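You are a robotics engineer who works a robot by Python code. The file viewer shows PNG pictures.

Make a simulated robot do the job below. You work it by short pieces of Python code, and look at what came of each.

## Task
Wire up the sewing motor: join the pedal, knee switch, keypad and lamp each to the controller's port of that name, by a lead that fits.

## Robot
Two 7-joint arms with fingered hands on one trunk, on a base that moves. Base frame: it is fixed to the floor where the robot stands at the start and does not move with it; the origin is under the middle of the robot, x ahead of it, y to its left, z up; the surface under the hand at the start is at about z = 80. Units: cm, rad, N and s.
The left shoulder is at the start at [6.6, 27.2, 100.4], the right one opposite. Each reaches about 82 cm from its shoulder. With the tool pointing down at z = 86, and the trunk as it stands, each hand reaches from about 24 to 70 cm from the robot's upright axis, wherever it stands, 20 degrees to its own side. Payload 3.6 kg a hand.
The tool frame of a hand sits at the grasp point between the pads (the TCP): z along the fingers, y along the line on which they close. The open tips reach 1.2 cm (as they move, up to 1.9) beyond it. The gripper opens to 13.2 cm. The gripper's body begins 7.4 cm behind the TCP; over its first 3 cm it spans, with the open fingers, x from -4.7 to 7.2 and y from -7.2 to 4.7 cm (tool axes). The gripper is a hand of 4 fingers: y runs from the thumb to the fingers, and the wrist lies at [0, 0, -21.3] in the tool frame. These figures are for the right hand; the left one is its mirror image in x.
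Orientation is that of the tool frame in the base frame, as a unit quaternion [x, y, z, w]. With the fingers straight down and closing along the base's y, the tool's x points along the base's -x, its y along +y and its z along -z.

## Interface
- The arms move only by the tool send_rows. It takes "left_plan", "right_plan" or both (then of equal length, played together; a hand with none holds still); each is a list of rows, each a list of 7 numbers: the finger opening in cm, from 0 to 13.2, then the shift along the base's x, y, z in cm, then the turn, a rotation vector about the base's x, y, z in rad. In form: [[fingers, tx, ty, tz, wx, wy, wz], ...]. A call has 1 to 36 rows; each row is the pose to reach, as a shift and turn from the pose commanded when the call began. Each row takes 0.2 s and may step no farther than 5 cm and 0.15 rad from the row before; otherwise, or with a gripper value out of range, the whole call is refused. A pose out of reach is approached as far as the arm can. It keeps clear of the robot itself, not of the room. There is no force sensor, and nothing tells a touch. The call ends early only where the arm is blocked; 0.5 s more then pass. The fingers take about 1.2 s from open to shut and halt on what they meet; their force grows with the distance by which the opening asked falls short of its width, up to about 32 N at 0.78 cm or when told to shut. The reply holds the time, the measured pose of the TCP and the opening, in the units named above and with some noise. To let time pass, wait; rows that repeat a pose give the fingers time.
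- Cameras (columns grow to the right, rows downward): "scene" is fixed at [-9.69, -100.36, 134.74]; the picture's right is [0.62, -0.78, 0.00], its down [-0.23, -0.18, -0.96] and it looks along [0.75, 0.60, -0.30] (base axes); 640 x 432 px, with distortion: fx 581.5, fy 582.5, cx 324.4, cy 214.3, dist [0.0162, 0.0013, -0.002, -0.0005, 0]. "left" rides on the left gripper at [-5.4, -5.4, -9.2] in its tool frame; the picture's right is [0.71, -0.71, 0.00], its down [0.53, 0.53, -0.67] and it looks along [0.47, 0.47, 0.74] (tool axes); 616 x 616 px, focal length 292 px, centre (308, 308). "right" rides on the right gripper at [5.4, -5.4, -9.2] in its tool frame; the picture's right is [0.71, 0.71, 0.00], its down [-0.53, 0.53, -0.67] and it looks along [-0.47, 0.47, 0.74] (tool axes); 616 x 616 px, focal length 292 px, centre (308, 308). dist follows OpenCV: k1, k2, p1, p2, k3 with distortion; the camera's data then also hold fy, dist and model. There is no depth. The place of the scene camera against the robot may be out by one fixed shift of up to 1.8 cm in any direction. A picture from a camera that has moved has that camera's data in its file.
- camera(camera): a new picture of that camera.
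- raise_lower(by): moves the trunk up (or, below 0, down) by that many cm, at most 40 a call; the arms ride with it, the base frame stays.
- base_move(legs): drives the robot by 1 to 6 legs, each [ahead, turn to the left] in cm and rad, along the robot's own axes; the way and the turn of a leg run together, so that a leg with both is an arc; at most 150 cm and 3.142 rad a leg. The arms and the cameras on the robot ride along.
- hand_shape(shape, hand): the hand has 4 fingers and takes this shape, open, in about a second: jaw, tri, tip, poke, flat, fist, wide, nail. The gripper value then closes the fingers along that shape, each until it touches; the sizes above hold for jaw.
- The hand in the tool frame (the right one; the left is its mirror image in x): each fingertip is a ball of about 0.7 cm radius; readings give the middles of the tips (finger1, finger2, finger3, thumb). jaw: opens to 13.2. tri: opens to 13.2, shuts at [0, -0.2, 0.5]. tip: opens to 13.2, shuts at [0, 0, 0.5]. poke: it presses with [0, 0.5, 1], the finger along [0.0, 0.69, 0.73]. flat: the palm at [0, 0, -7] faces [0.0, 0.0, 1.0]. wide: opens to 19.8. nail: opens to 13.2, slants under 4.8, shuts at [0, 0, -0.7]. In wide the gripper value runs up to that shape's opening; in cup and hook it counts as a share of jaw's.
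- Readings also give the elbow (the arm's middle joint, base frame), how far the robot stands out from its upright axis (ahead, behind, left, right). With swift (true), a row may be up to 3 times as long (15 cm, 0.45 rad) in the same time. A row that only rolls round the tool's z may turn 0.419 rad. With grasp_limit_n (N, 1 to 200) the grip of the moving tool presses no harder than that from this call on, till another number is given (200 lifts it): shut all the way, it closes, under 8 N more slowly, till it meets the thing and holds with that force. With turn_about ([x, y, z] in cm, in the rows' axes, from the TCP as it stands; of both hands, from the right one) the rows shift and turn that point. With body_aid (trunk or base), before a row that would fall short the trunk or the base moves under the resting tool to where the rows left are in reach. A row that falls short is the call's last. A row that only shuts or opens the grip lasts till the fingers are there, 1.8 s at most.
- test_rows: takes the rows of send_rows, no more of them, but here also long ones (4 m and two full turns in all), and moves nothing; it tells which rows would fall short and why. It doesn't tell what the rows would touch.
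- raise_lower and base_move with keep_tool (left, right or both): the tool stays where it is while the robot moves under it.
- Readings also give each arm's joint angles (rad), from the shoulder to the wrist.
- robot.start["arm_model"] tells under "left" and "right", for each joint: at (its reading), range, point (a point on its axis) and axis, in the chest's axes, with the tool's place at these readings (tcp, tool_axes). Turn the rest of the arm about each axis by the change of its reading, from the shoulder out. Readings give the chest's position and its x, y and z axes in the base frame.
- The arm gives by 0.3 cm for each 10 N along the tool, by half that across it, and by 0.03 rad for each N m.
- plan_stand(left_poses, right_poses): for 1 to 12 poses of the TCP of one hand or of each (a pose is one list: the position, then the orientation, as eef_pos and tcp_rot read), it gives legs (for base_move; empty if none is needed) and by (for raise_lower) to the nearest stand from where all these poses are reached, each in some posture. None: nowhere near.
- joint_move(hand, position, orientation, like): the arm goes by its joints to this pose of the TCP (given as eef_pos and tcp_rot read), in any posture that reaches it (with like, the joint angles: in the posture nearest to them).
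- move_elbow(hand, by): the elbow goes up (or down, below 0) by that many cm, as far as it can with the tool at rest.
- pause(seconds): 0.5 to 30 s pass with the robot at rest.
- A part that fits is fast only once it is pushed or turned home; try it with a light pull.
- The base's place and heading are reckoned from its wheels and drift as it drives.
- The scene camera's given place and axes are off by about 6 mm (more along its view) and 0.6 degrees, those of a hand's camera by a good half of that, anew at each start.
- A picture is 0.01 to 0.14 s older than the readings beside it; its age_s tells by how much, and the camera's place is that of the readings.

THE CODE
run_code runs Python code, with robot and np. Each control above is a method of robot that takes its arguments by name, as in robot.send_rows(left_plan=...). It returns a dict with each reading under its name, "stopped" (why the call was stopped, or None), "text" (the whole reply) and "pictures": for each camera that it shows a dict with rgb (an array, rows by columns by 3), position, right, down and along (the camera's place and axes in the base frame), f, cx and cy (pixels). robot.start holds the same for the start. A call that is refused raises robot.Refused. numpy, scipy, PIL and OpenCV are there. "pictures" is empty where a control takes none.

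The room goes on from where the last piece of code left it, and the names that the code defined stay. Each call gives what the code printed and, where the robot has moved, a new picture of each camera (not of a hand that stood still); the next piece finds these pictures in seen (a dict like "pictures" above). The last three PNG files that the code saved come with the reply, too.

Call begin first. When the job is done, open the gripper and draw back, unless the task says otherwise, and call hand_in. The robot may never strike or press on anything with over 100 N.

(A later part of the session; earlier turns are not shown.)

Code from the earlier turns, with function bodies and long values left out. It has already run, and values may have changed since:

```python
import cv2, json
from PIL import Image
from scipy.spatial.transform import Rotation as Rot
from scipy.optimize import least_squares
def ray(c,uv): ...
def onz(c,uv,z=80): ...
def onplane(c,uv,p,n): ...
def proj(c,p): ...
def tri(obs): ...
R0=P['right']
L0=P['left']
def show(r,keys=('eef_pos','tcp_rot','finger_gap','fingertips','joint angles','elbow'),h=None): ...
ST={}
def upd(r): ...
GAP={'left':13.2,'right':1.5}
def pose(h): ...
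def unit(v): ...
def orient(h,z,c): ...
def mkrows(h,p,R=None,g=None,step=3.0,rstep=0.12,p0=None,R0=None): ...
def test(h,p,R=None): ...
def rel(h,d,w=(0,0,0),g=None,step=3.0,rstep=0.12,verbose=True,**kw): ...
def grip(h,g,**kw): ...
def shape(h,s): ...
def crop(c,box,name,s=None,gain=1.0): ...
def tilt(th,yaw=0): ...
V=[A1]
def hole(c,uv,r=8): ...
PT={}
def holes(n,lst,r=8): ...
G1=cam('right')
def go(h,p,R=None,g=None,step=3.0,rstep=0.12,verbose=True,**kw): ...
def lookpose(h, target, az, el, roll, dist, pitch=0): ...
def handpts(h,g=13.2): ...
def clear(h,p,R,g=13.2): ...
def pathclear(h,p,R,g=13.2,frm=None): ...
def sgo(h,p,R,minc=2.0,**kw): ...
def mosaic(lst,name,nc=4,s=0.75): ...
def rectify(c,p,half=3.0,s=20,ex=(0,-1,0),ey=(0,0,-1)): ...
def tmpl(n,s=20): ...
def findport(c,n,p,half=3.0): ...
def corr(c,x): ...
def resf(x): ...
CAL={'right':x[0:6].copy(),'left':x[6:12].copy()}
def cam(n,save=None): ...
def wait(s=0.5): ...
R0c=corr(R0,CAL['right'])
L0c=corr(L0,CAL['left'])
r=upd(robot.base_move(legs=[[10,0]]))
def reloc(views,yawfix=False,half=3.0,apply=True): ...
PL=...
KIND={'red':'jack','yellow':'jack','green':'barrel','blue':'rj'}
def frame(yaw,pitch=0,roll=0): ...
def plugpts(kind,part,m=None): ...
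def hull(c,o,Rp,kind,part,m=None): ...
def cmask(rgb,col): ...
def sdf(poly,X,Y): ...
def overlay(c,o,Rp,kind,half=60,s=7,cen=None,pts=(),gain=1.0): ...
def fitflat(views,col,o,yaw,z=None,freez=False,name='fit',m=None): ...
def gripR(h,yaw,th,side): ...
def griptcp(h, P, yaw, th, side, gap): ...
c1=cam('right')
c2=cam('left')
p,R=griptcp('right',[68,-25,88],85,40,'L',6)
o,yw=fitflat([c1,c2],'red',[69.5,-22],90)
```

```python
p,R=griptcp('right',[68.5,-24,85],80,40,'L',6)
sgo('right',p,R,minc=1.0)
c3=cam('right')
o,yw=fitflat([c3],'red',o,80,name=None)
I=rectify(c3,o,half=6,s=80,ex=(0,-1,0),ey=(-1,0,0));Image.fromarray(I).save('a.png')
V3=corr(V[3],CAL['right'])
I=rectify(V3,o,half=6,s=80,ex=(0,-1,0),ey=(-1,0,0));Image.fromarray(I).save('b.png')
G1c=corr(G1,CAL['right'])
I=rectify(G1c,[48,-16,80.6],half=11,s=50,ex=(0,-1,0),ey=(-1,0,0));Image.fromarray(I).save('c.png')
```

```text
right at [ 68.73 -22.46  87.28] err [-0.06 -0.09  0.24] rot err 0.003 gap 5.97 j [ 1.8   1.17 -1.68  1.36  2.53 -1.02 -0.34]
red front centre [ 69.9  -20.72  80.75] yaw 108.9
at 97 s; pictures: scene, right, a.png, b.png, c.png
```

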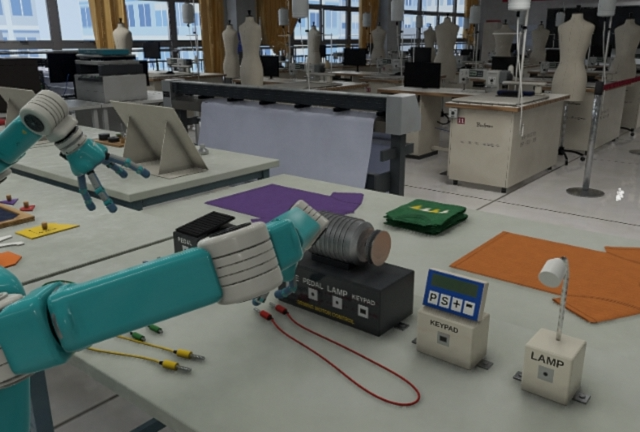

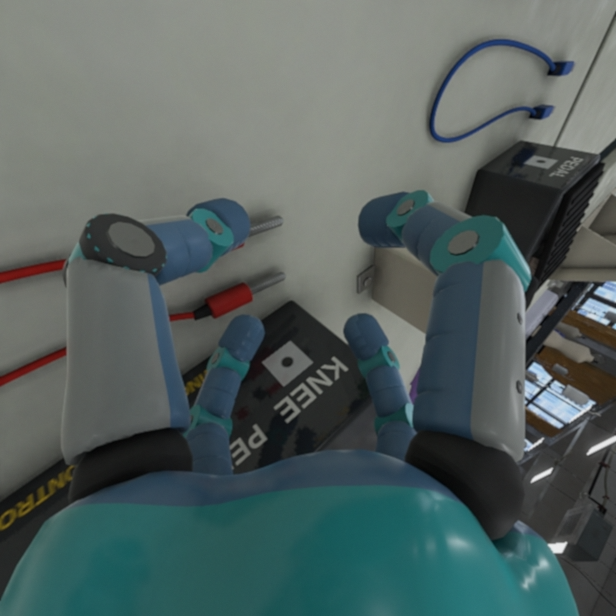

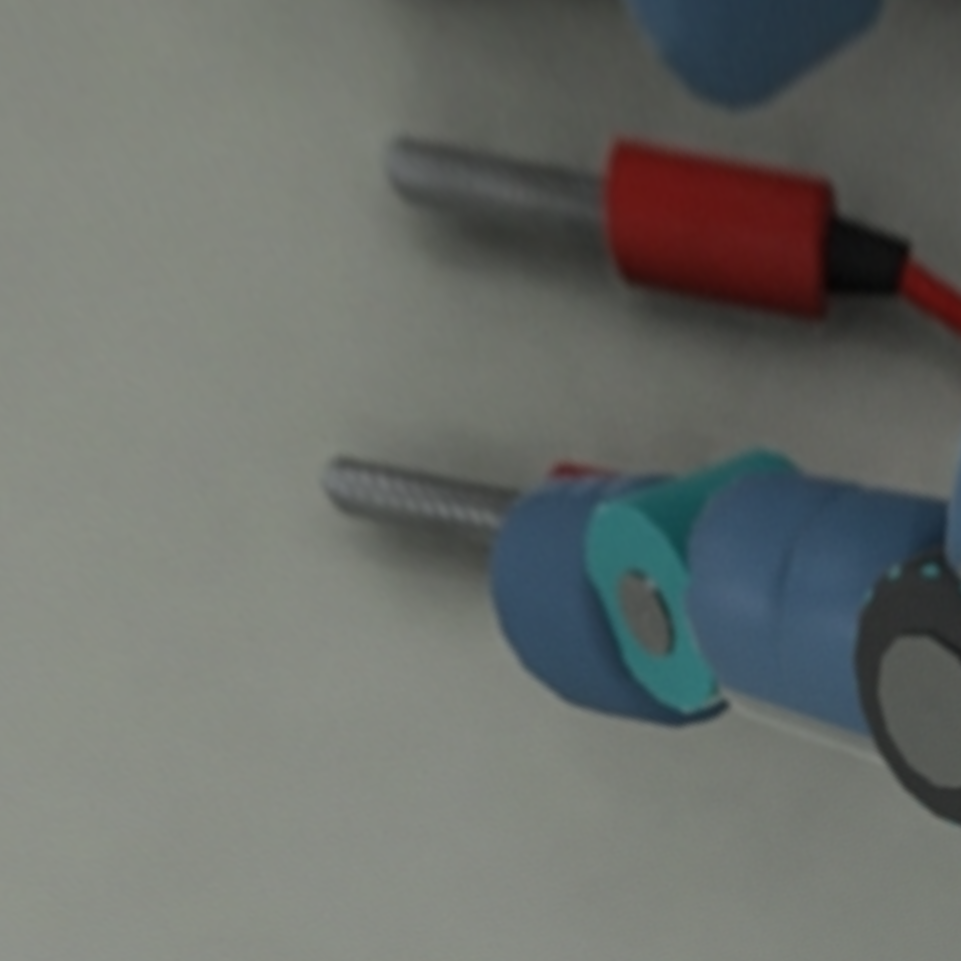

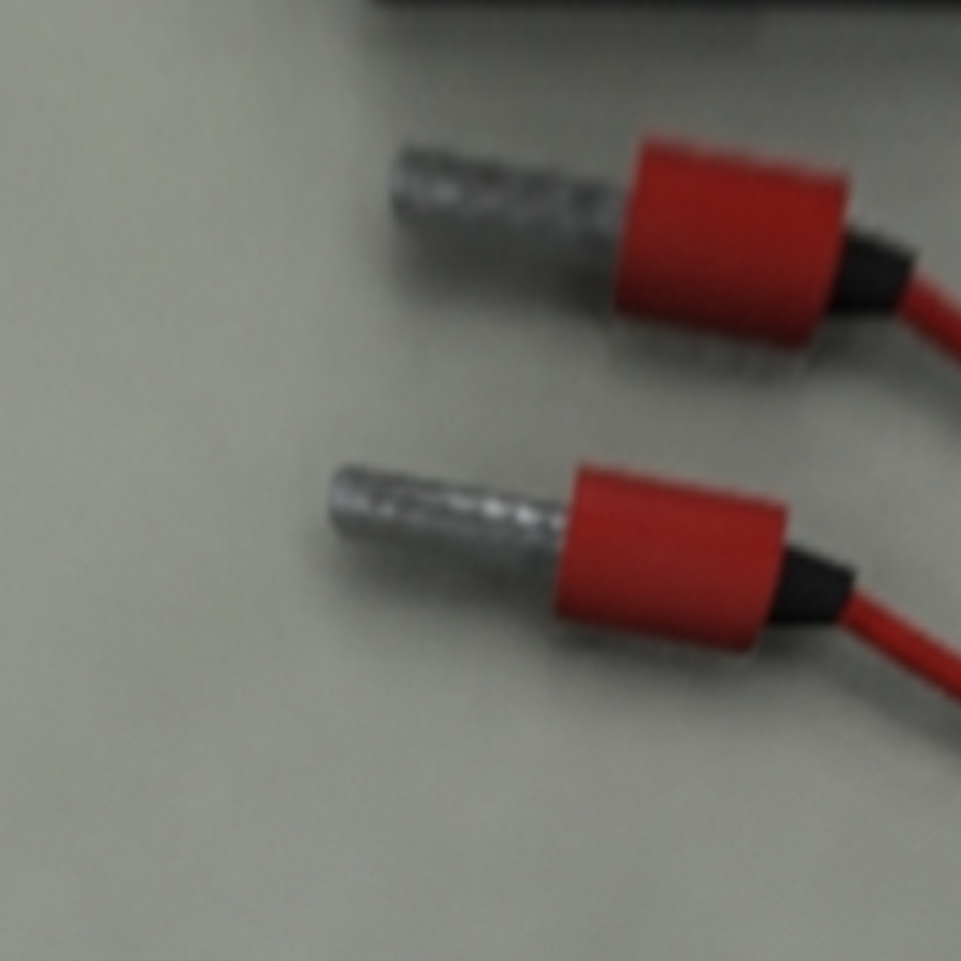

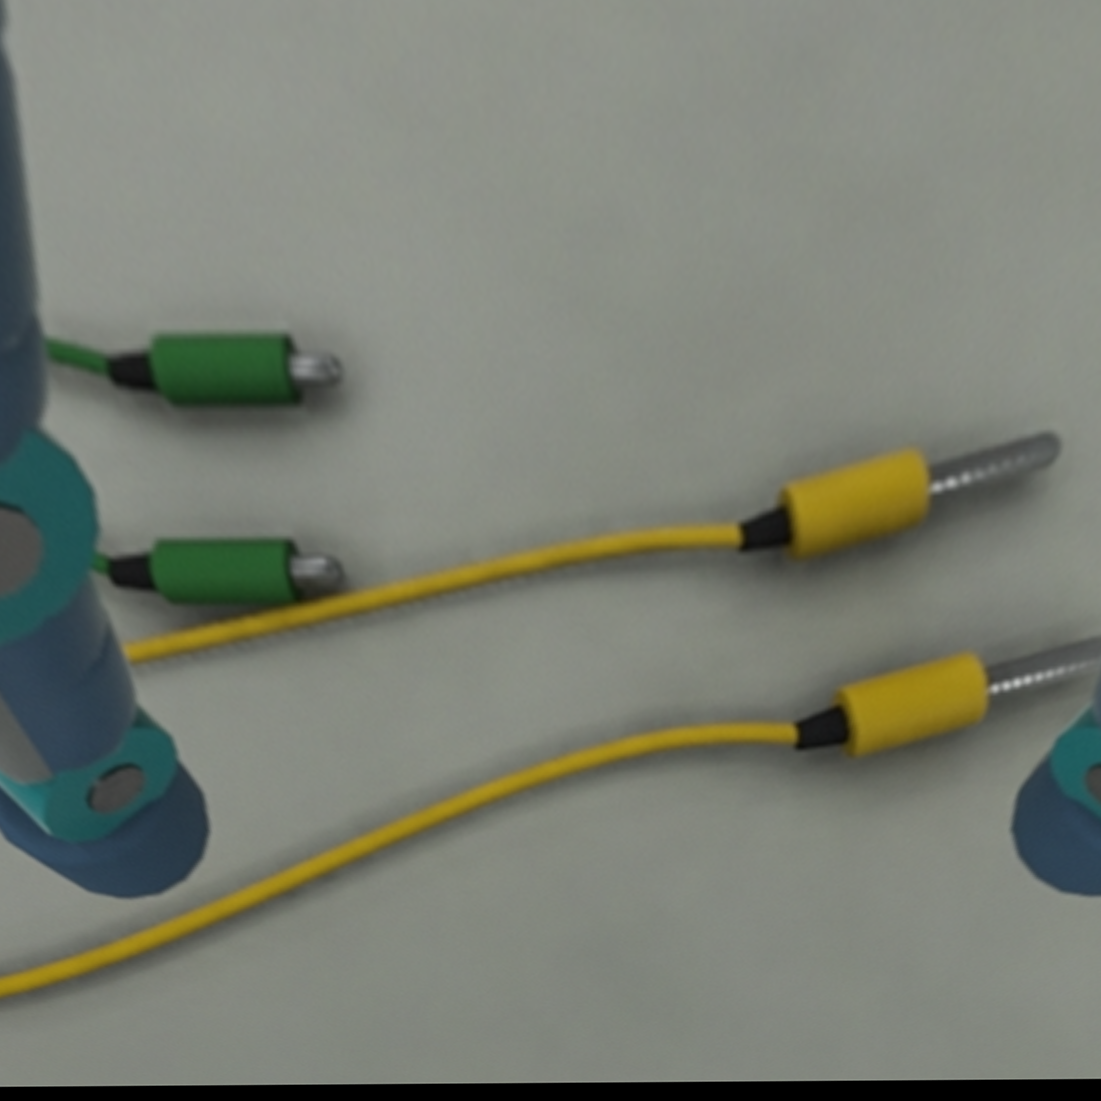

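```python
PL['jack'].update(L=2.6,r=.65);PL['barrel'].update(L=2.6,r=.55,pl=.95)
oF,yF=fitflat([c3,c1],'red',[72.8,-22.5],80,name='a')
o,yw=fitflat([c1,c2],'red',[69.2,-21.6],80,name='b')
print(onz(c3,(283,220),80.65))
def fine(h,p,R=None,tol=0.04,n=4,g=None,**kw):
    go(h,p,R,g=g,verbose=False,**kw)
    for i in range(n):
        pa,Ra=pose(h)
        if np.linalg.norm(pa-p)<tol and (R is None or (R*Ra.inv()).magnitude()<0.006): break
        go(h,p,R,verbose=False)
    pa,Ra=pose(h)
    return pa-p
def dirv(yaw): return np.array([np.cos(np.radians(yaw)),np.sin(np.radians(yaw)),0])
def tips(h):
    pa,Ra=pose(h);return pa+Ra.apply(ST[h+'_fingertips'])
Pp=o-dirv(yw)*1.85
grip('right',4.2)
for zz in (83,81.6):
    p,R=griptcp('right',[Pp[0],Pp[1],zz],yw,40,'L',4.2)
    print(clear('right',p,R,4.2),fine('right',p,R),tips('right').ravel())
```

```text
red front centre [ 73.31 -22.43  80.65] yaw 78.9
red front centre [ 69.16 -21.63  80.65] yaw 79.8
[ 70.03 -18.68  80.65]
right gap 4.09 tips [[2.71, -0.07, 0.47], [0.03, 2.55, 0.5], [-2.69, -0.03, 0.51], [0.1, -2.64, 0.46]] None
2.0772740261163904 [ 0.1   0.08 -0.14] [ 67.54 -20.07  85.41  71.41 -20.84  85.39  70.83 -23.71  82.9   66.98 -22.99  82.83]
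0.6772740261163847 [-0.07  0.07  0.04] [ 67.37 -20.09  84.2   71.25 -20.85  84.16  70.65 -23.72  81.66  66.8  -23.    81.63]
at 104 s; pictures: scene, right, a.png, b.png
```

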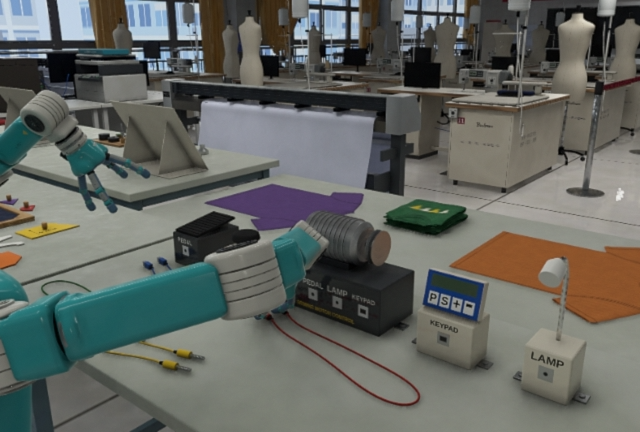

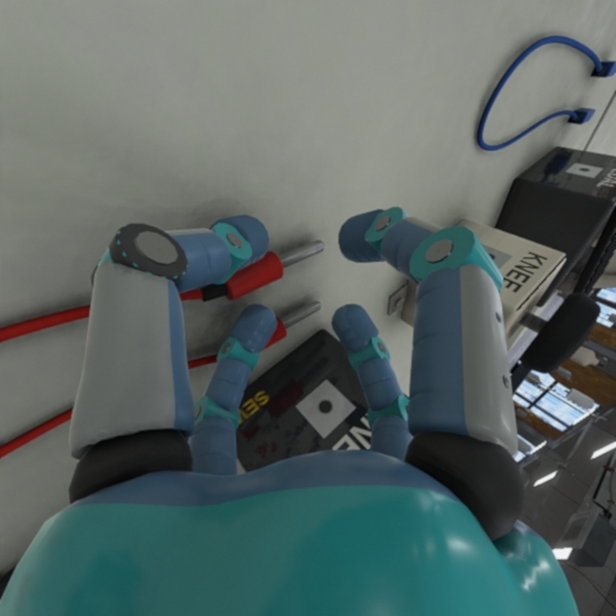

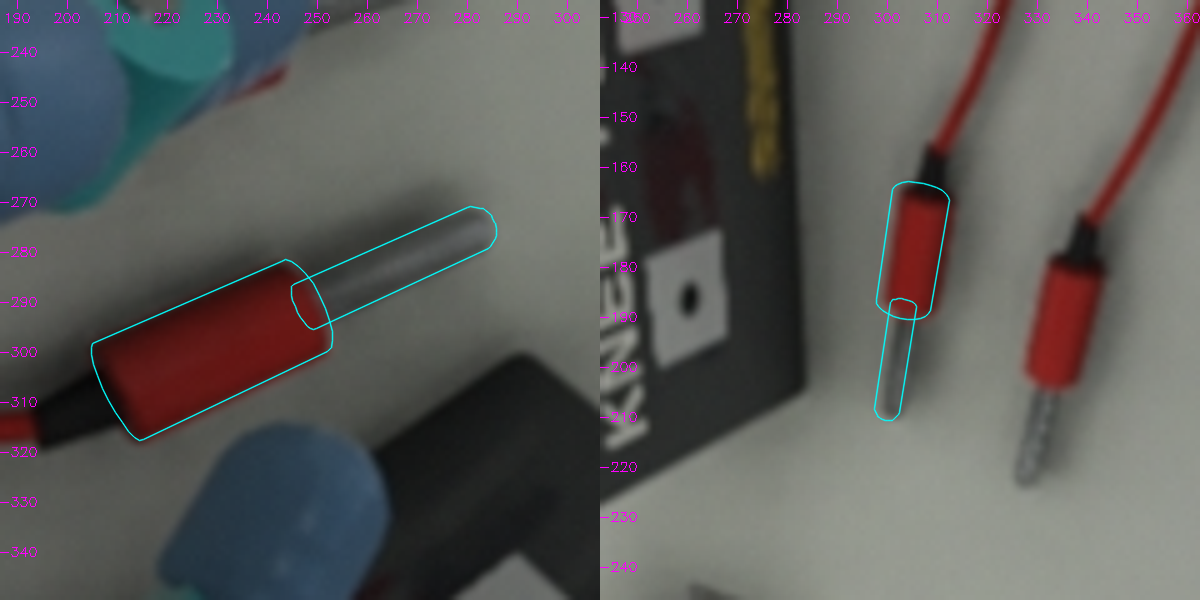

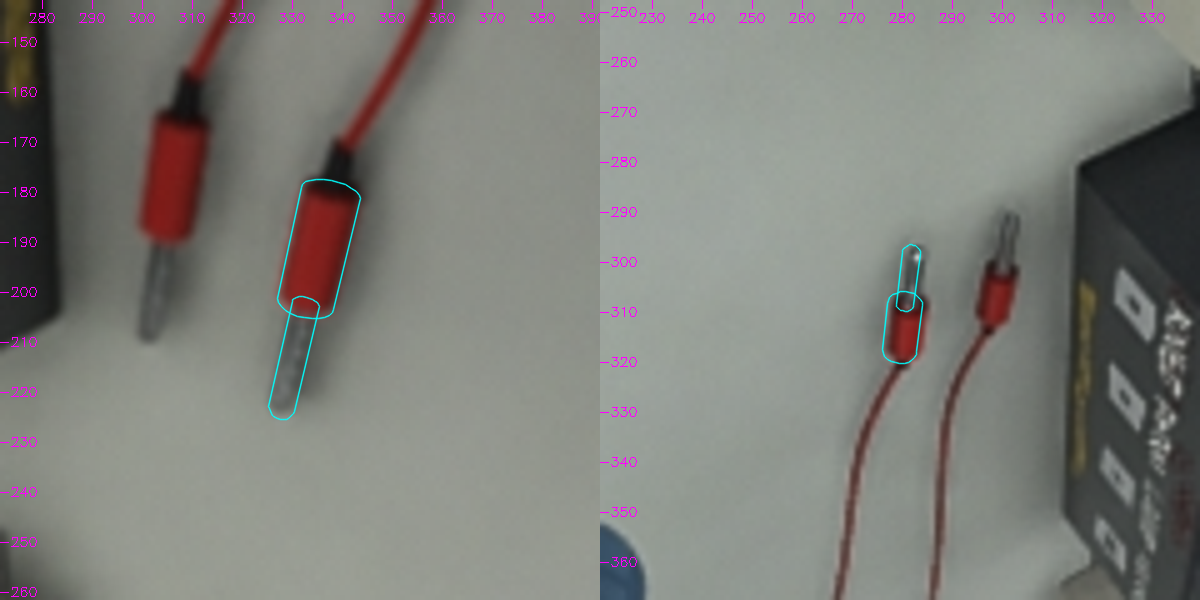

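```python
c4=cam('right')
print(onz(c4,(324,244),80.65))
rel('right',[0.2,0,0])
for i in range(7):
    rel('right',[0,0,-0.15],verbose=False)
    c=cam('right');uv,sc=findport(c,'cKNEE',PT['cKNEE'])
    print(pose('right')[0],tips('right')[2:].ravel(),np.array(ST['right_fingertips'])[2:].ravel(),onplane(c,uv,PT['cKNEE'],[1,0,0])-PT['cKNEE'],uv)
```

```text
[ 69.78 -18.72  80.65]
right at [ 69.27 -22.31  83.4 ] gap 4.24 stop None
[ 69.38 -22.25  83.24] [ 71.06 -23.74  81.64  67.21 -23.03  81.59] [-2.72  0.    0.46  0.04 -2.78  0.54] [ 0.   -0.06  0.12] [325.92 406.23]
[ 69.22 -22.11  83.01] [ 70.9  -23.6   81.41  67.05 -22.89  81.36] [-2.72  0.    0.46  0.04 -2.78  0.54] [ 0.   -0.21 -0.01] [326.86 409.06]
[ 69.27 -22.11  82.9 ] [ 70.95 -23.6   81.3   67.1  -22.89  81.25] [-2.72  0.    0.46  0.04 -2.78  0.54] [ 0.   -0.15 -0.03] [329.28 409.02]
[ 69.27 -22.08  82.93] [ 70.95 -23.58  81.33  67.1  -22.84  81.28] [-2.72  0.    0.46  0.04 -2.78  0.54] [ 0.   -0.12 -0.1 ] [330.72 411.49]
[ 69.37 -22.01  82.61] [ 71.05 -23.51  81.01  67.2  -22.77  80.96] [-2.72  0.    0.46  0.04 -2.78  0.54] [ 0.   -0.05 -0.02] [332.13 413.04]
[ 69.32 -22.11  82.51] [ 71.   -23.6   80.91  67.15 -22.88  80.87] [-2.72  0.    0.46  0.04 -2.78  0.54] [ 0.    0.   -0.04] [334.1  414.37]
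[ 69.37 -22.21  82.32] [ 71.04 -23.71  80.72  67.33 -22.93  80.72] [-2.72  0.    0.46  0.01 -2.63  0.55] [ 0.   -0.02  0.06] [335.86 416.48]
at 109 s; pictures: scene, right
```

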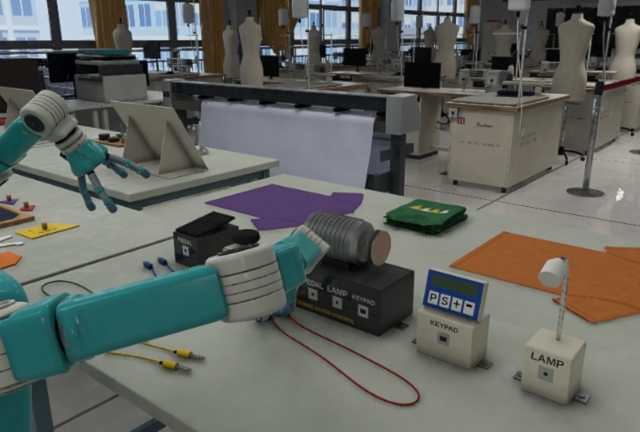

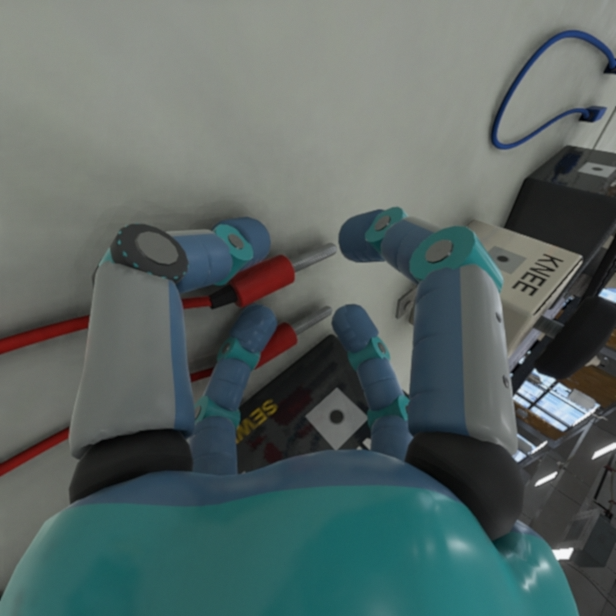

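```python
_,zv,fv,lv=gripR('right',yw,40,'L')
rel('right',[0,0,0.05],verbose=False)
Cs=[]
g0=4.2
for g in (3.7,3.2,2.7):
    rel('right',-fv*(g0-g)/2/np.sqrt(2),g=g,verbose=False);g0=g;wait(.5)
    print(g,ST['right_finger_gap'],np.array(ST['right_fingertips']).ravel(),tips('right')[2:].ravel())
Cs.append(cam('right'))
for g in (2.3,1.9):
    grip('right',g);wait(.5);print(np.array(ST['right_fingertips']).ravel(),tips('right')[2:].ravel())
    Cs.append(cam('right'))
mosaic([crop(c,(190,190,400,360),None,3) for c in Cs],'a',3,1)
```

```text
3.7 3.6 [ 2.49 -0.02  0.42 -0.05  2.5   0.54 -2.57  0.02  0.48  0.01 -2.37  0.46] [ 70.9  -23.59  80.75  67.45 -22.88  80.87]
3.2 3.1 [ 2.2  -0.01  0.55 -0.04  2.3   0.47 -2.42  0.06  0.6  -0.02 -2.19  0.54] [ 70.78 -23.57  80.79  67.55 -22.95  80.93]
2.7 2.34 [ 1.71  0.05  0.54 -0.03  1.65  0.39 -1.73  0.02  0.42  0.   -1.79  0.49] [ 70.3  -23.31  80.89  67.83 -22.87  80.81]
right gap 2.28 tips [[1.71, 0.05, 0.54], [-0.02, 1.76, 0.54], [-1.73, 0.02, 0.42], [-0.01, -1.74, 0.51]] None
[ 1.71  0.05  0.54  0.09  1.62  0.42 -1.73  0.02  0.42 -0.01 -1.74  0.51] [ 70.29 -23.32  80.89  67.87 -22.86  80.81]
right gap 2.01 tips [[0.92, -0.03, 0.14], [-0.03, 0.87, 0.17], [-1.62, 0.0, 0.43], [0.04, -1.47, 0.37]] None
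[ 1.22  0.08  0.28 -0.03  1.19  0.37 -1.76 -0.07  0.44 -0.03 -1.65  0.48] [ 70.25 -23.36  80.8   67.96 -22.84  80.85]
at 117 s; pictures: scene, right, a.png
```

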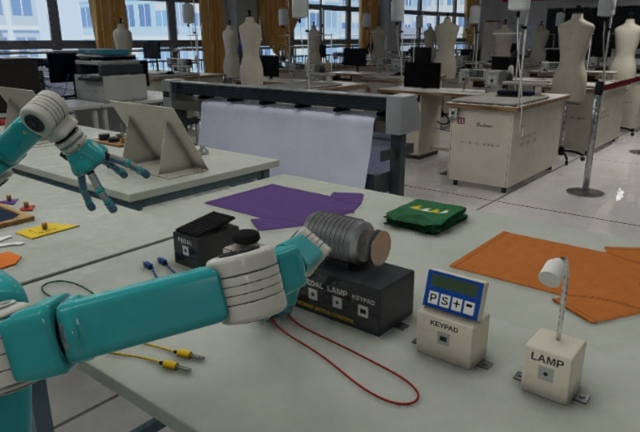

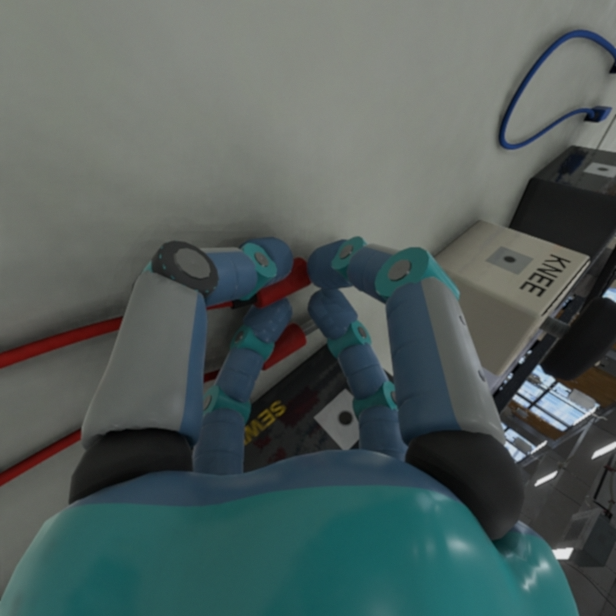

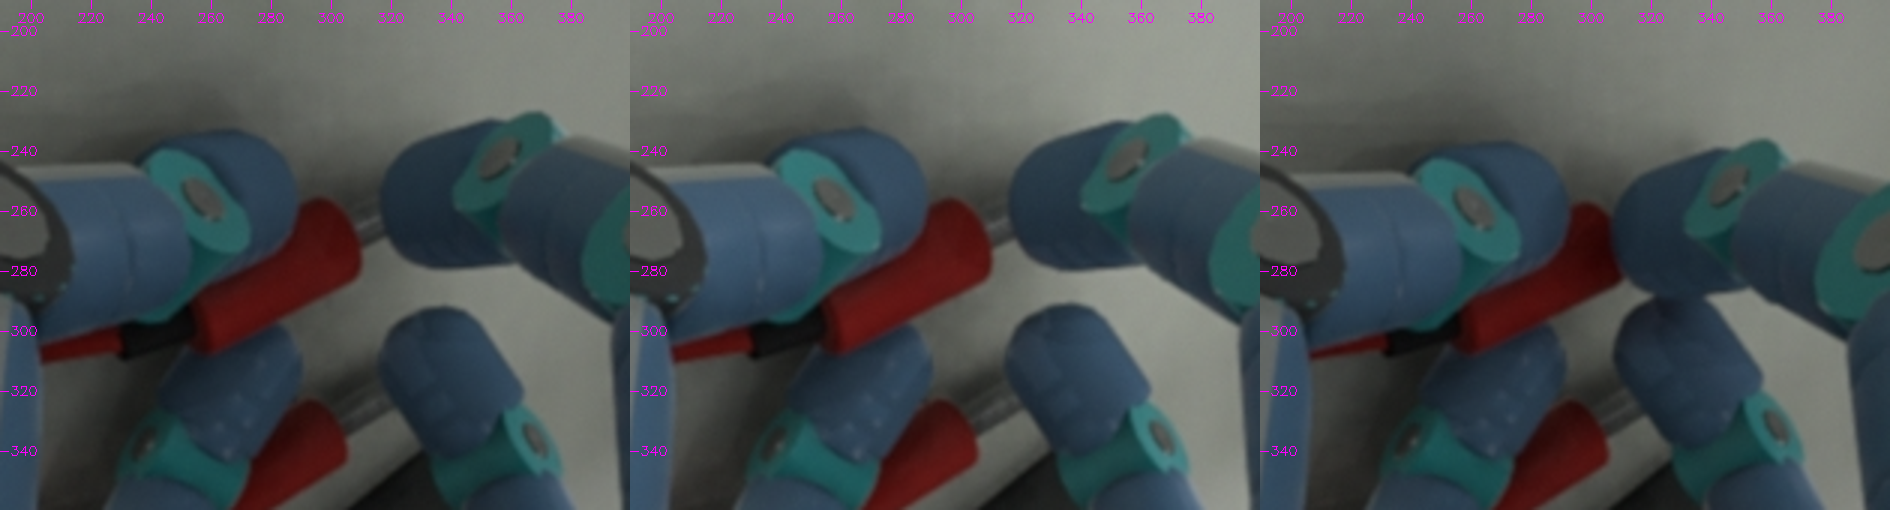

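```python
rel('right',[0,0,4],step=0.8)
print(np.array(ST['right_fingertips']).ravel())
c5=cam('right')
p,R=griptcp('right',[60,-20,88],30,40,'L',2.0)
sgo('right',p,R,minc=1,step=2,rstep=.08)
print(np.array(ST['right_fingertips']).ravel())
c6=cam('right')
mosaic([crop(c,(190,190,400,360),None,3) for c in (c5,c6)],'a',3,1)
for roll in (0,45,90):
  for az,el in ((-60,15),(-60,30)):
    p,RR=lookpose('left',[61,-19.5,88],az,el,roll,24);print(roll,az,el,p,RR.apply([0,0,1]),'%.1f'%pathclear('left',p,RR),test('left',p,RR).split('\n')[0][:180])
```

```text
right at [ 69.19 -22.46  86.08] gap 1.85 stop None
[ 1.61 -0.05  0.52  0.06  1.63  0.57 -1.57  0.02  0.53 -0.03 -1.65  0.48]
right at [ 60.57 -19.8   88.97] err [ 0.07 -0.09 -0.16] rot err 0.002 gap 1.85 j [ 2.36  1.34 -2.13  2.2   1.4  -0.61  1.7 ]
[ 1.61 -0.05  0.52  0.06  1.63  0.57 -1.57  0.02  0.53 -0.03 -1.65  0.48]
0 -60 15 [55.12 -9.32 90.71] [ 0.27 -0.47 -0.84] 6.6 every row is in reach
0 -60 30 [ 55.68 -10.28  93.66] [ 0.16 -0.27 -0.95] 10.7 every row is in reach
45 -60 15 [55.4  -9.2  90.83] [ 0.71 -0.28 -0.65] 4.3 every row is in reach
45 -60 30 [ 55.97 -10.18  93.76] [ 0.61 -0.12 -0.78] 8.7 every row is in reach
90 -60 15 [55.55 -9.21 91.12] [ 0.94 -0.29 -0.19] 4.2 every row is in reach
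90 -60 30 [ 56.15 -10.25  94.03] [ 0.9  -0.23 -0.37] 6.8 every row is in reach
at 121 s; pictures: scene, right, a.png
```

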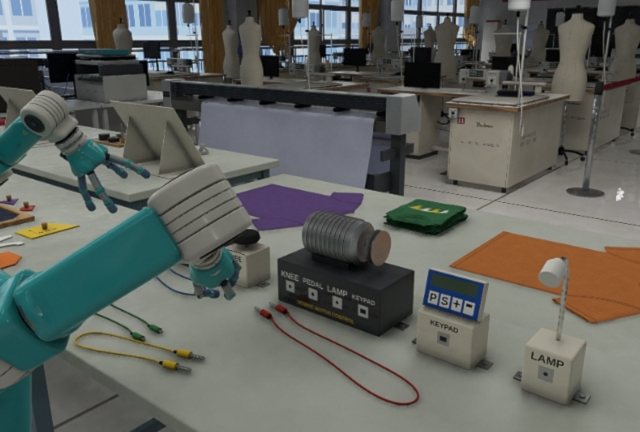

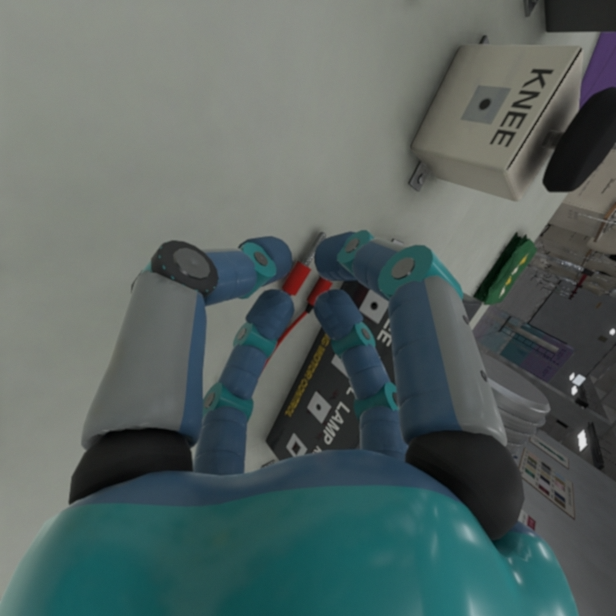

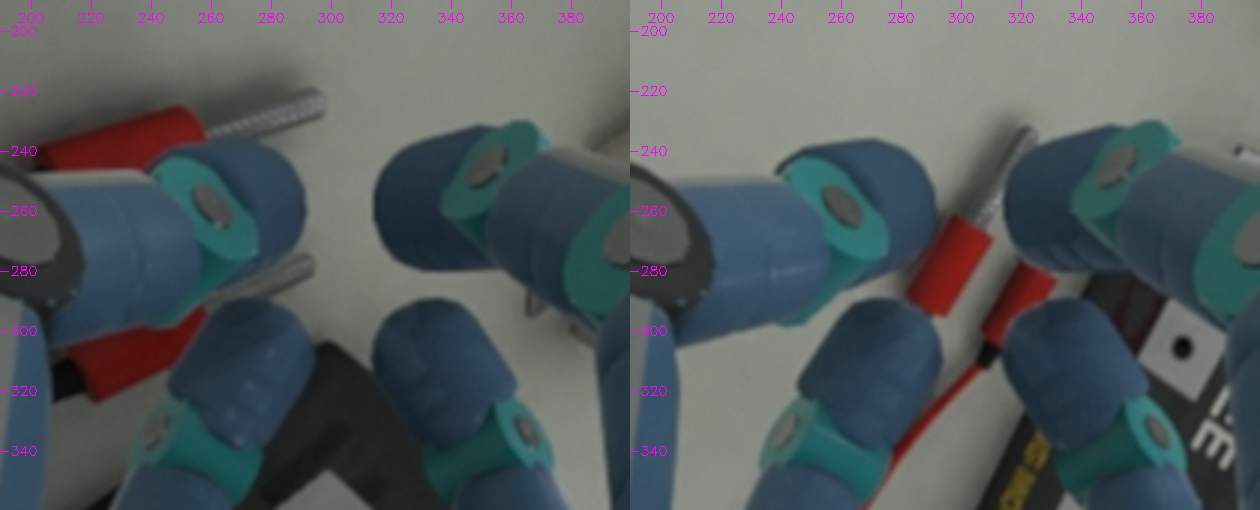

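```python
grip('right',6)
p,R=griptcp('right',[66,-22,88],80,40,'L',6)
sgo('right',p,R,minc=1)
c3=cam('right')
o,yw=fitflat([c3],'red',o,yw)
```

```text
right gap 5.99 tips [[3.64, -0.01, 0.46], [0.0, 3.6, 0.55], [-3.59, 0.04, 0.48], [0.04, -3.71, 0.47]] None
right at [ 66.29 -20.4   89.97] err [ 0.   -0.03 -0.07] rot err 0.011 gap 5.95 j [ 1.89  1.23 -1.66  1.51  2.48 -1.02 -0.19]
red front centre [ 69.95 -21.53  80.65] yaw 82.2
at 124 s; pictures: scene, right, fit.png
```

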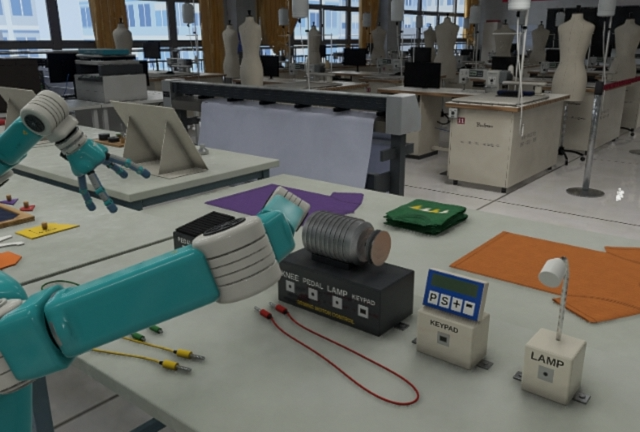

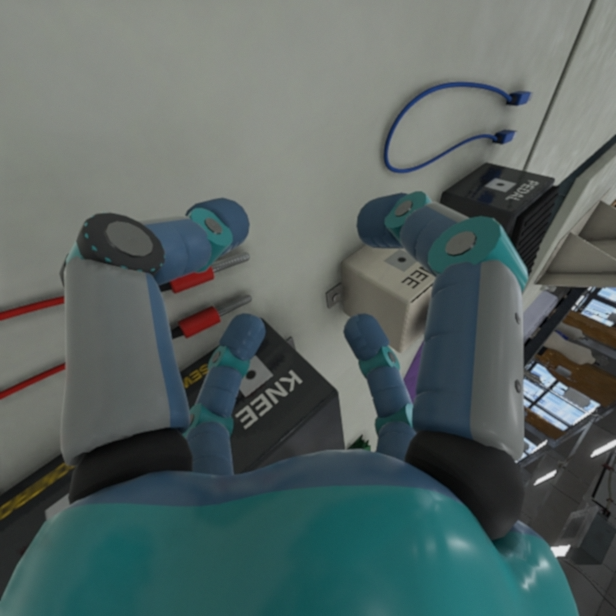

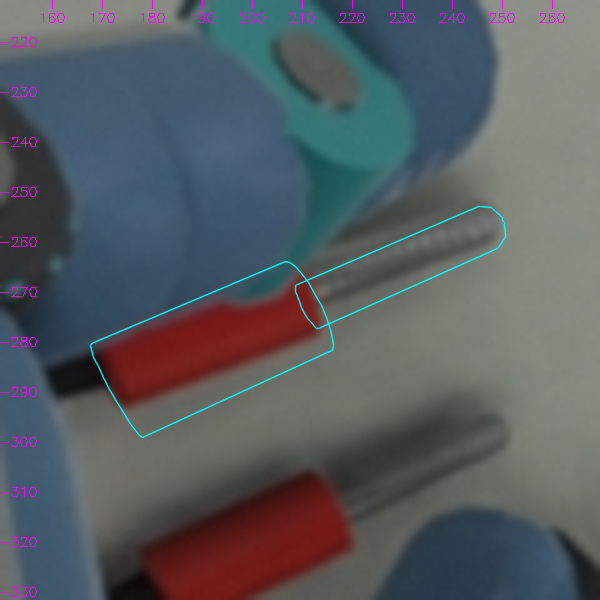

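```python
CMD={h:list(pose(h)) for h in ('left','right')}
def resync(h): CMD[h]=list(pose(h))
def go(h,p,R=None,g=None,step=3.0,rstep=0.12,verbose=True,fuse=0.3,check=True,**kw):
    if g is not None: GAP[h]=g
    p=np.array(p,float);R=CMD[h][1] if R is None else R
    while True:
        rows=mkrows(h,p,R,g,step,rstep,p0=CMD[h][0],R0=CMD[h][1])
        r=upd(robot.send_rows(**{h+'_plan':rows[:36]},**kw))
        last=np.array(rows[:36][-1]);CMD[h]=[CMD[h][0]+last[1:4],Rot.from_rotvec(last[4:7])*CMD[h][1]]
        if len(rows)<=36 or r['stopped']: break
    pa,Ra=pose(h)
    e=pa-CMD[h][0];w=(Ra*CMD[h][1].inv()).as_rotvec();re=np.linalg.norm(w)
    msg=[l for l in r['text'].split('\n') if 'short' in l or 'stop' in l or 'block' in l]
    bad=(check and (np.linalg.norm(e)>0.8 or re>0.06)) or r['stopped'] or msg
    if verbose or bad: print(h,'at',pa,'err',e,'rot err %.3f'%re,'gap',ST[h+'_finger_gap'],'j',np.array(ST[h+'_joint angles']))
    if bad:
        resync(h);print(msg);raise RuntimeError('move fell short '+str(r['stopped']))
    if fuse: CMD[h]=[CMD[h][0]+fuse*e,Rot.from_rotvec(fuse*w)*CMD[h][1]]
    return r
def rel(h,d,w=(0,0,0),g=None,fuse=0,**kw):
    return go(h,CMD[h][0]+np.array(d,float),Rot.from_rotvec(w)*CMD[h][1],g=g,fuse=fuse,**kw)
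def tt(h): return np.array(ST[h+'_fingertips']).ravel()
tp=onz(c3,(250,255),80.65);rr=onz(c3,(160,289),80.65);a=unit(tp-rr);yw=np.degrees(np.arctan2(a[1],a[0]));o=tp-a*3.0;print(o,yw,np.linalg.norm(tp-rr))
def straddle(h,o,yw,th,side,back=1.85,z=80.78,g=4.2):
    Pp=o-dirv(yw)*back
    if GAP[h]!=g: grip(h,g)
    for zz in (z+3.5,z+2,z+1.2,z+.6):
        p,R=griptcp(h,[Pp[0],Pp[1],zz],yw,th,side,g);go(h,p,R,verbose=False,step=2)
    p,R=griptcp(h,[Pp[0],Pp[1],z],yw,th,side,g);go(h,p,R,fuse=0)
    print(tips(h).ravel())
def closein(h,yw,th,side,gs=(3.7,3.2,2.7),**kw):
    _,zv,fv,lv=gripR(h,yw,th,side)
    for g in gs:
        rel(h,-fv*(GAP[h]-g)/2/np.sqrt(2),g=g,verbose=False,**kw);wait(.5)
    print(tt(h),tips(h).ravel())
straddle('right',o,yw,42,'L')
Cs=[cam('right')]
closein('right',yw,42,'L',grasp_limit_n=15)
Cs.append(cam('right'))
grip('right',0);wait(1);print(tt('right'),ST['right_finger_gap']);Cs.append(cam('right'))
rel('right',[0,0,2.4],step=0.8);print(tt('right'),ST['right_finger_gap']);Cs.append(cam('right'))
mosaic([crop(c,(190,190,400,360),None,3) for c in Cs],'a',2,1)
```

```text
[ 69.73 -21.46  80.65] 78.83467968596909 6.298203626152437
right gap 4.16 tips [[2.59, 0.02, 0.56], [-0.02, 2.58, 0.46], [-2.71, 0.02, 0.55], [0.04, -2.6, 0.48]] None
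right at [ 69.6  -22.19  82.48] err [ 0.01 -0.01  0.03] rot err 0.006 gap 4.17 j [ 1.69  1.16 -1.61  1.36  2.49 -0.96 -0.36]
[ 67.93 -20.08  83.5   71.9  -20.72  83.42  71.19 -23.61  80.82  67.56 -22.88  80.84]
[ 1.32  0.05  0.24 -0.03  1.41  0.33 -1.61  0.04  0.31  0.   -1.7   0.29] [ 68.83 -21.67  82.7   70.72 -21.98  82.63  70.56 -23.55  81.26  68.22 -23.17  81.21]
right gap 2.3 tips [[0.94, -0.01, 0.1], [-0.01, 0.96, 0.11], [-1.44, -0.01, 0.25], [-0.05, -1.4, 0.27]] None
[ 0.69 -0.03  0.01 -0.03  0.72  0.02 -1.47  0.    0.42 -0.05 -1.4   0.27] 2.2
right at [ 69.74 -22.58  84.58] err [ 0.23 -0.01  0.08] rot err 0.008 gap 2.2 j [ 1.71  1.17 -1.59  1.35  2.49 -1.   -0.33]
[ 0.69 -0.03  0.01 -0.03  0.72  0.02 -1.47  0.    0.42 -0.05 -1.4   0.27] 2.2
at 135 s; pictures: scene, right, a.png
```

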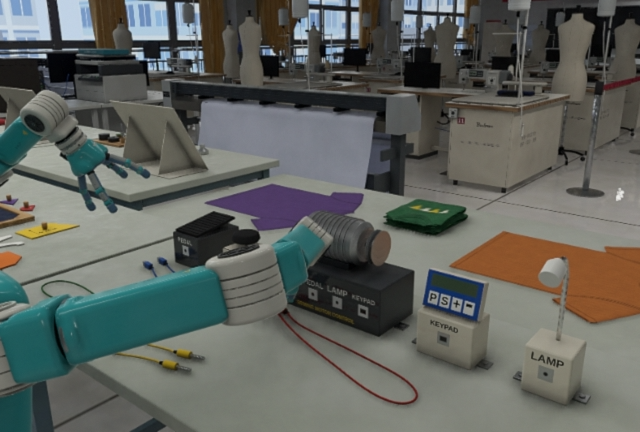

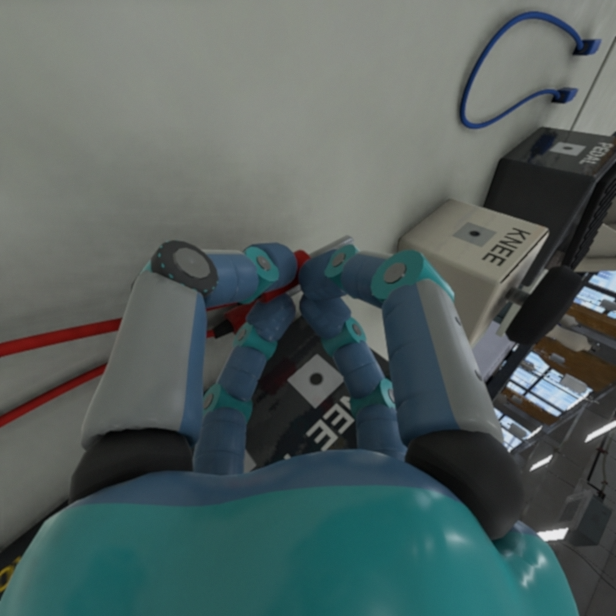

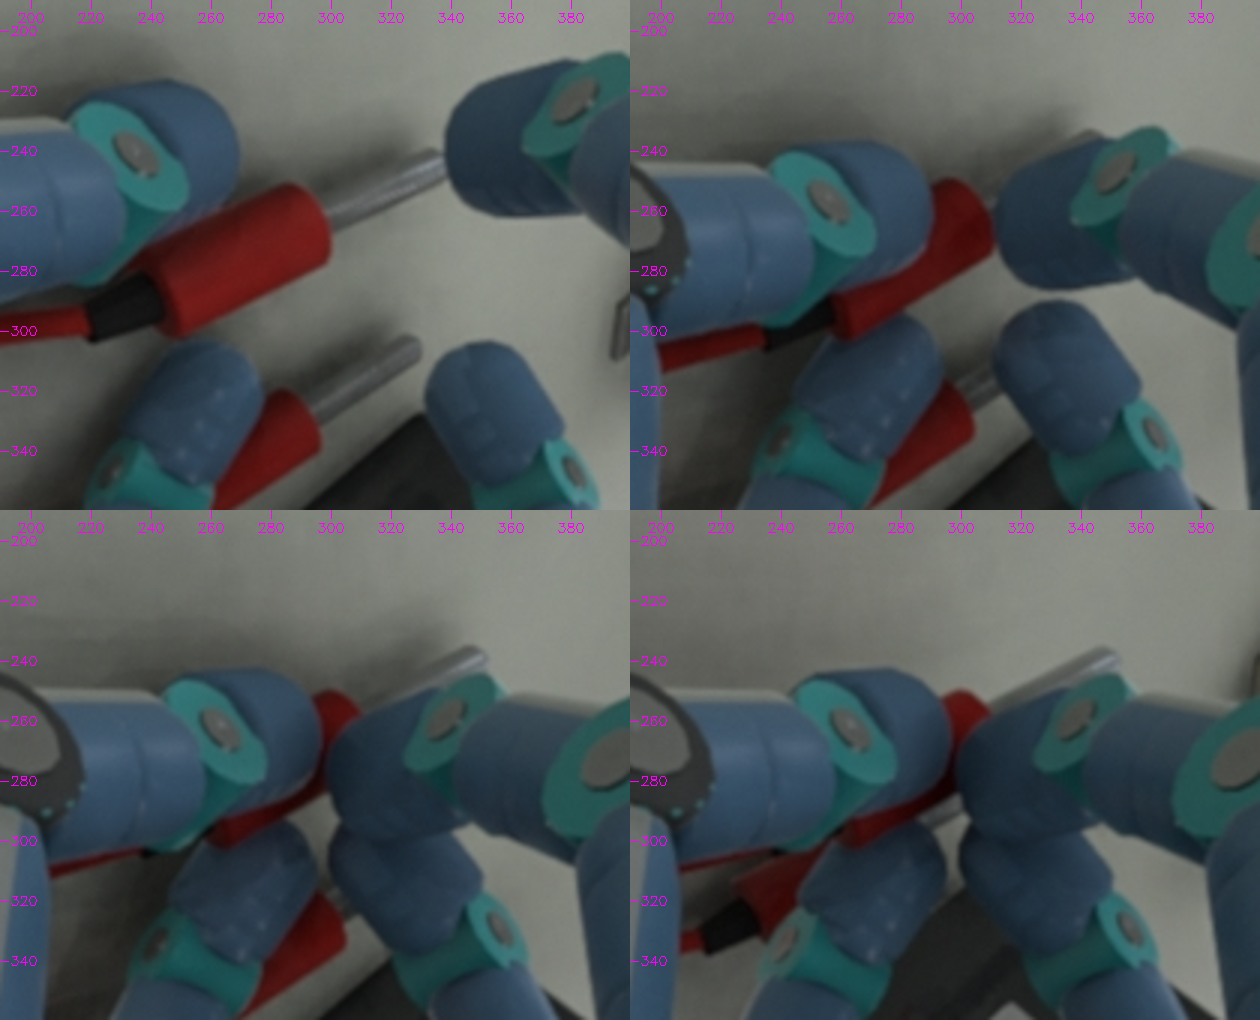

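```python
rel('right',[0,0,3],step=1.5)
p,R=griptcp('right',[60,-20,87],30,42,'L',2.0)
sgo('right',p,R,minc=1,step=2,rstep=.08)
print(tt('right'))
c6=cam('right')
p,RR=lookpose('left',[62,-19,86.5],-45,12,0,24)
print(p,RR.apply([0,0,1]),clear('left',p,RR))
def handdist(p=None,R=None,h='left'):
    oth='right' if h=='left' else 'left'
    p,R=(p,R) if p is not None else CMD[h]
    A=[(p+R.apply(q),r) for q,r in handpts(h,GAP[h])];B=[(CMD[oth][0]+CMD[oth][1].apply(q),r) for q,r in handpts(oth,max(GAP[oth],2))]
    return min(np.linalg.norm(a-b)-r1-r2 for a,r1 in A for b,r2 in B)
print(handdist(p,RR))
crop(c6,(190,190,400,360),'a',4)
```

```text
right at [ 69.61 -22.68  87.51] err [ 0.1  -0.11  0.01] rot err 0.008 gap 2.2 j [ 1.75  1.18 -1.58  1.34  2.49 -1.05 -0.3 ]
right at [ 60.65 -19.88  88.12] err [ 0.19 -0.15 -0.03] rot err 0.006 gap 2.09 j [ 2.31  1.36 -2.1   2.23  1.27 -0.6   1.79]
[ 0.85 -0.03  0.04 -0.01  0.82  0.06 -1.47  0.    0.42 -0.05 -1.4   0.27]
[ 53.6  -10.6   88.59] [ 0.42 -0.42 -0.81] 4.232272703170102
-1.5032594904151992
at 138 s; pictures: scene, right, a.png
```

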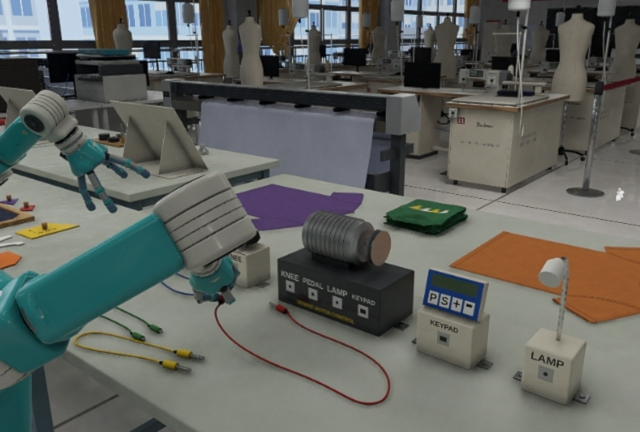

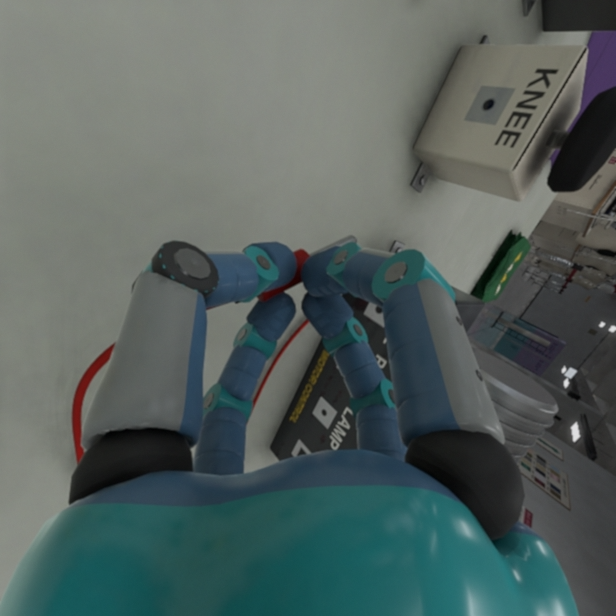

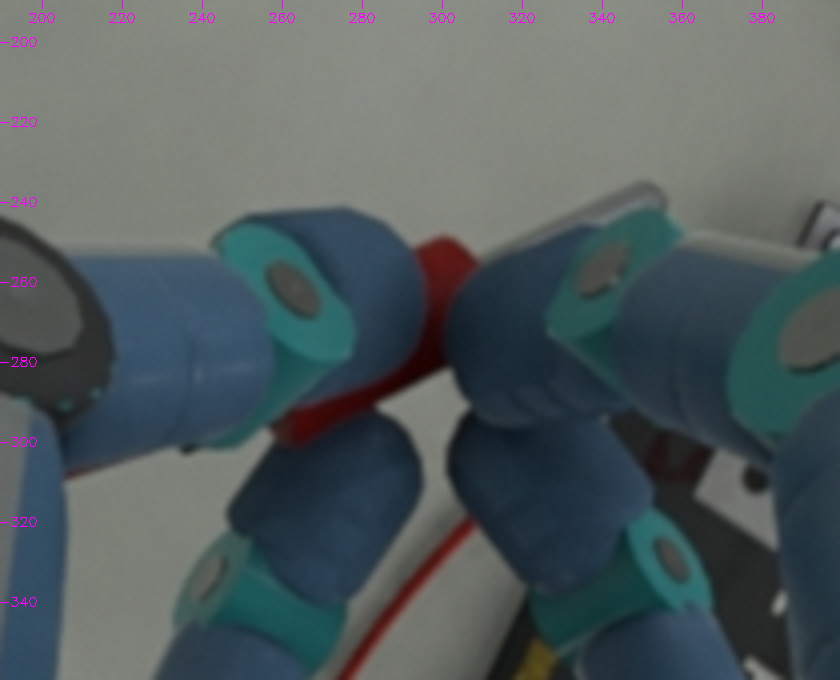

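```python
def test(h,p,R=None):
    rows=mkrows(h,p,R,step=8,rstep=0.3,p0=CMD[h][0],R0=CMD[h][1])
    return robot.test_rows(**{h+'_plan':rows})['text']
def pathhand(h,p,R):
    pa,Ra=CMD[h];w=(R*Ra.inv()).as_rotvec()
    return min(handdist(pa+(np.array(p)-pa)*t,Rot.from_rotvec(w*t)*Ra,h) for t in np.linspace(0.1,1,8))
def sgo(h,p,R=None,minc=2.0,minh=1.5,**kw):
    R=CMD[h][1] if R is None else R
    t=test(h,p,R).split('\n')[0];g=max(GAP[h],2);pc=pathclear(h,p,R,g);ph=pathhand(h,p,R)
    if 'every row' not in t or pc<minc or ph<minh:
        print('SKIP',h,np.array(p),t[:250],pc,ph);return False
    go(h,p,R,**kw);return True
def view(h,target,az,el,dists=(22,24,26,28,31,34),rolls=(0,30,-30,60,-60,90,-90,120,-120),pitch=0,move=True,minc=2.0):
    for d in dists:
        for roll in rolls:
            p,R=lookpose(h,target,az,el,roll,d,pitch)
            if clear(h,p,R,GAP[h])<minc or handdist(p,R,h)<2: continue
            if pathclear(h,p,R,GAP[h])<minc-.3 or pathhand(h,p,R)<1.5: continue
            if 'every row' in test(h,p,R).split('\n')[0]:
                print('view',d,roll,p)
                if not move: return p,R
                go(h,p,R,verbose=False);return cam(h)
    print('no view')
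E1=view('left',[62,-19,86.5],-70,8)
if E1: crop(E1,(228,228,388,388),'a',6)
```

```text
view 22 0 [58.58 -9.59 87.48]
at 141 s; pictures: scene, left, a.png
```

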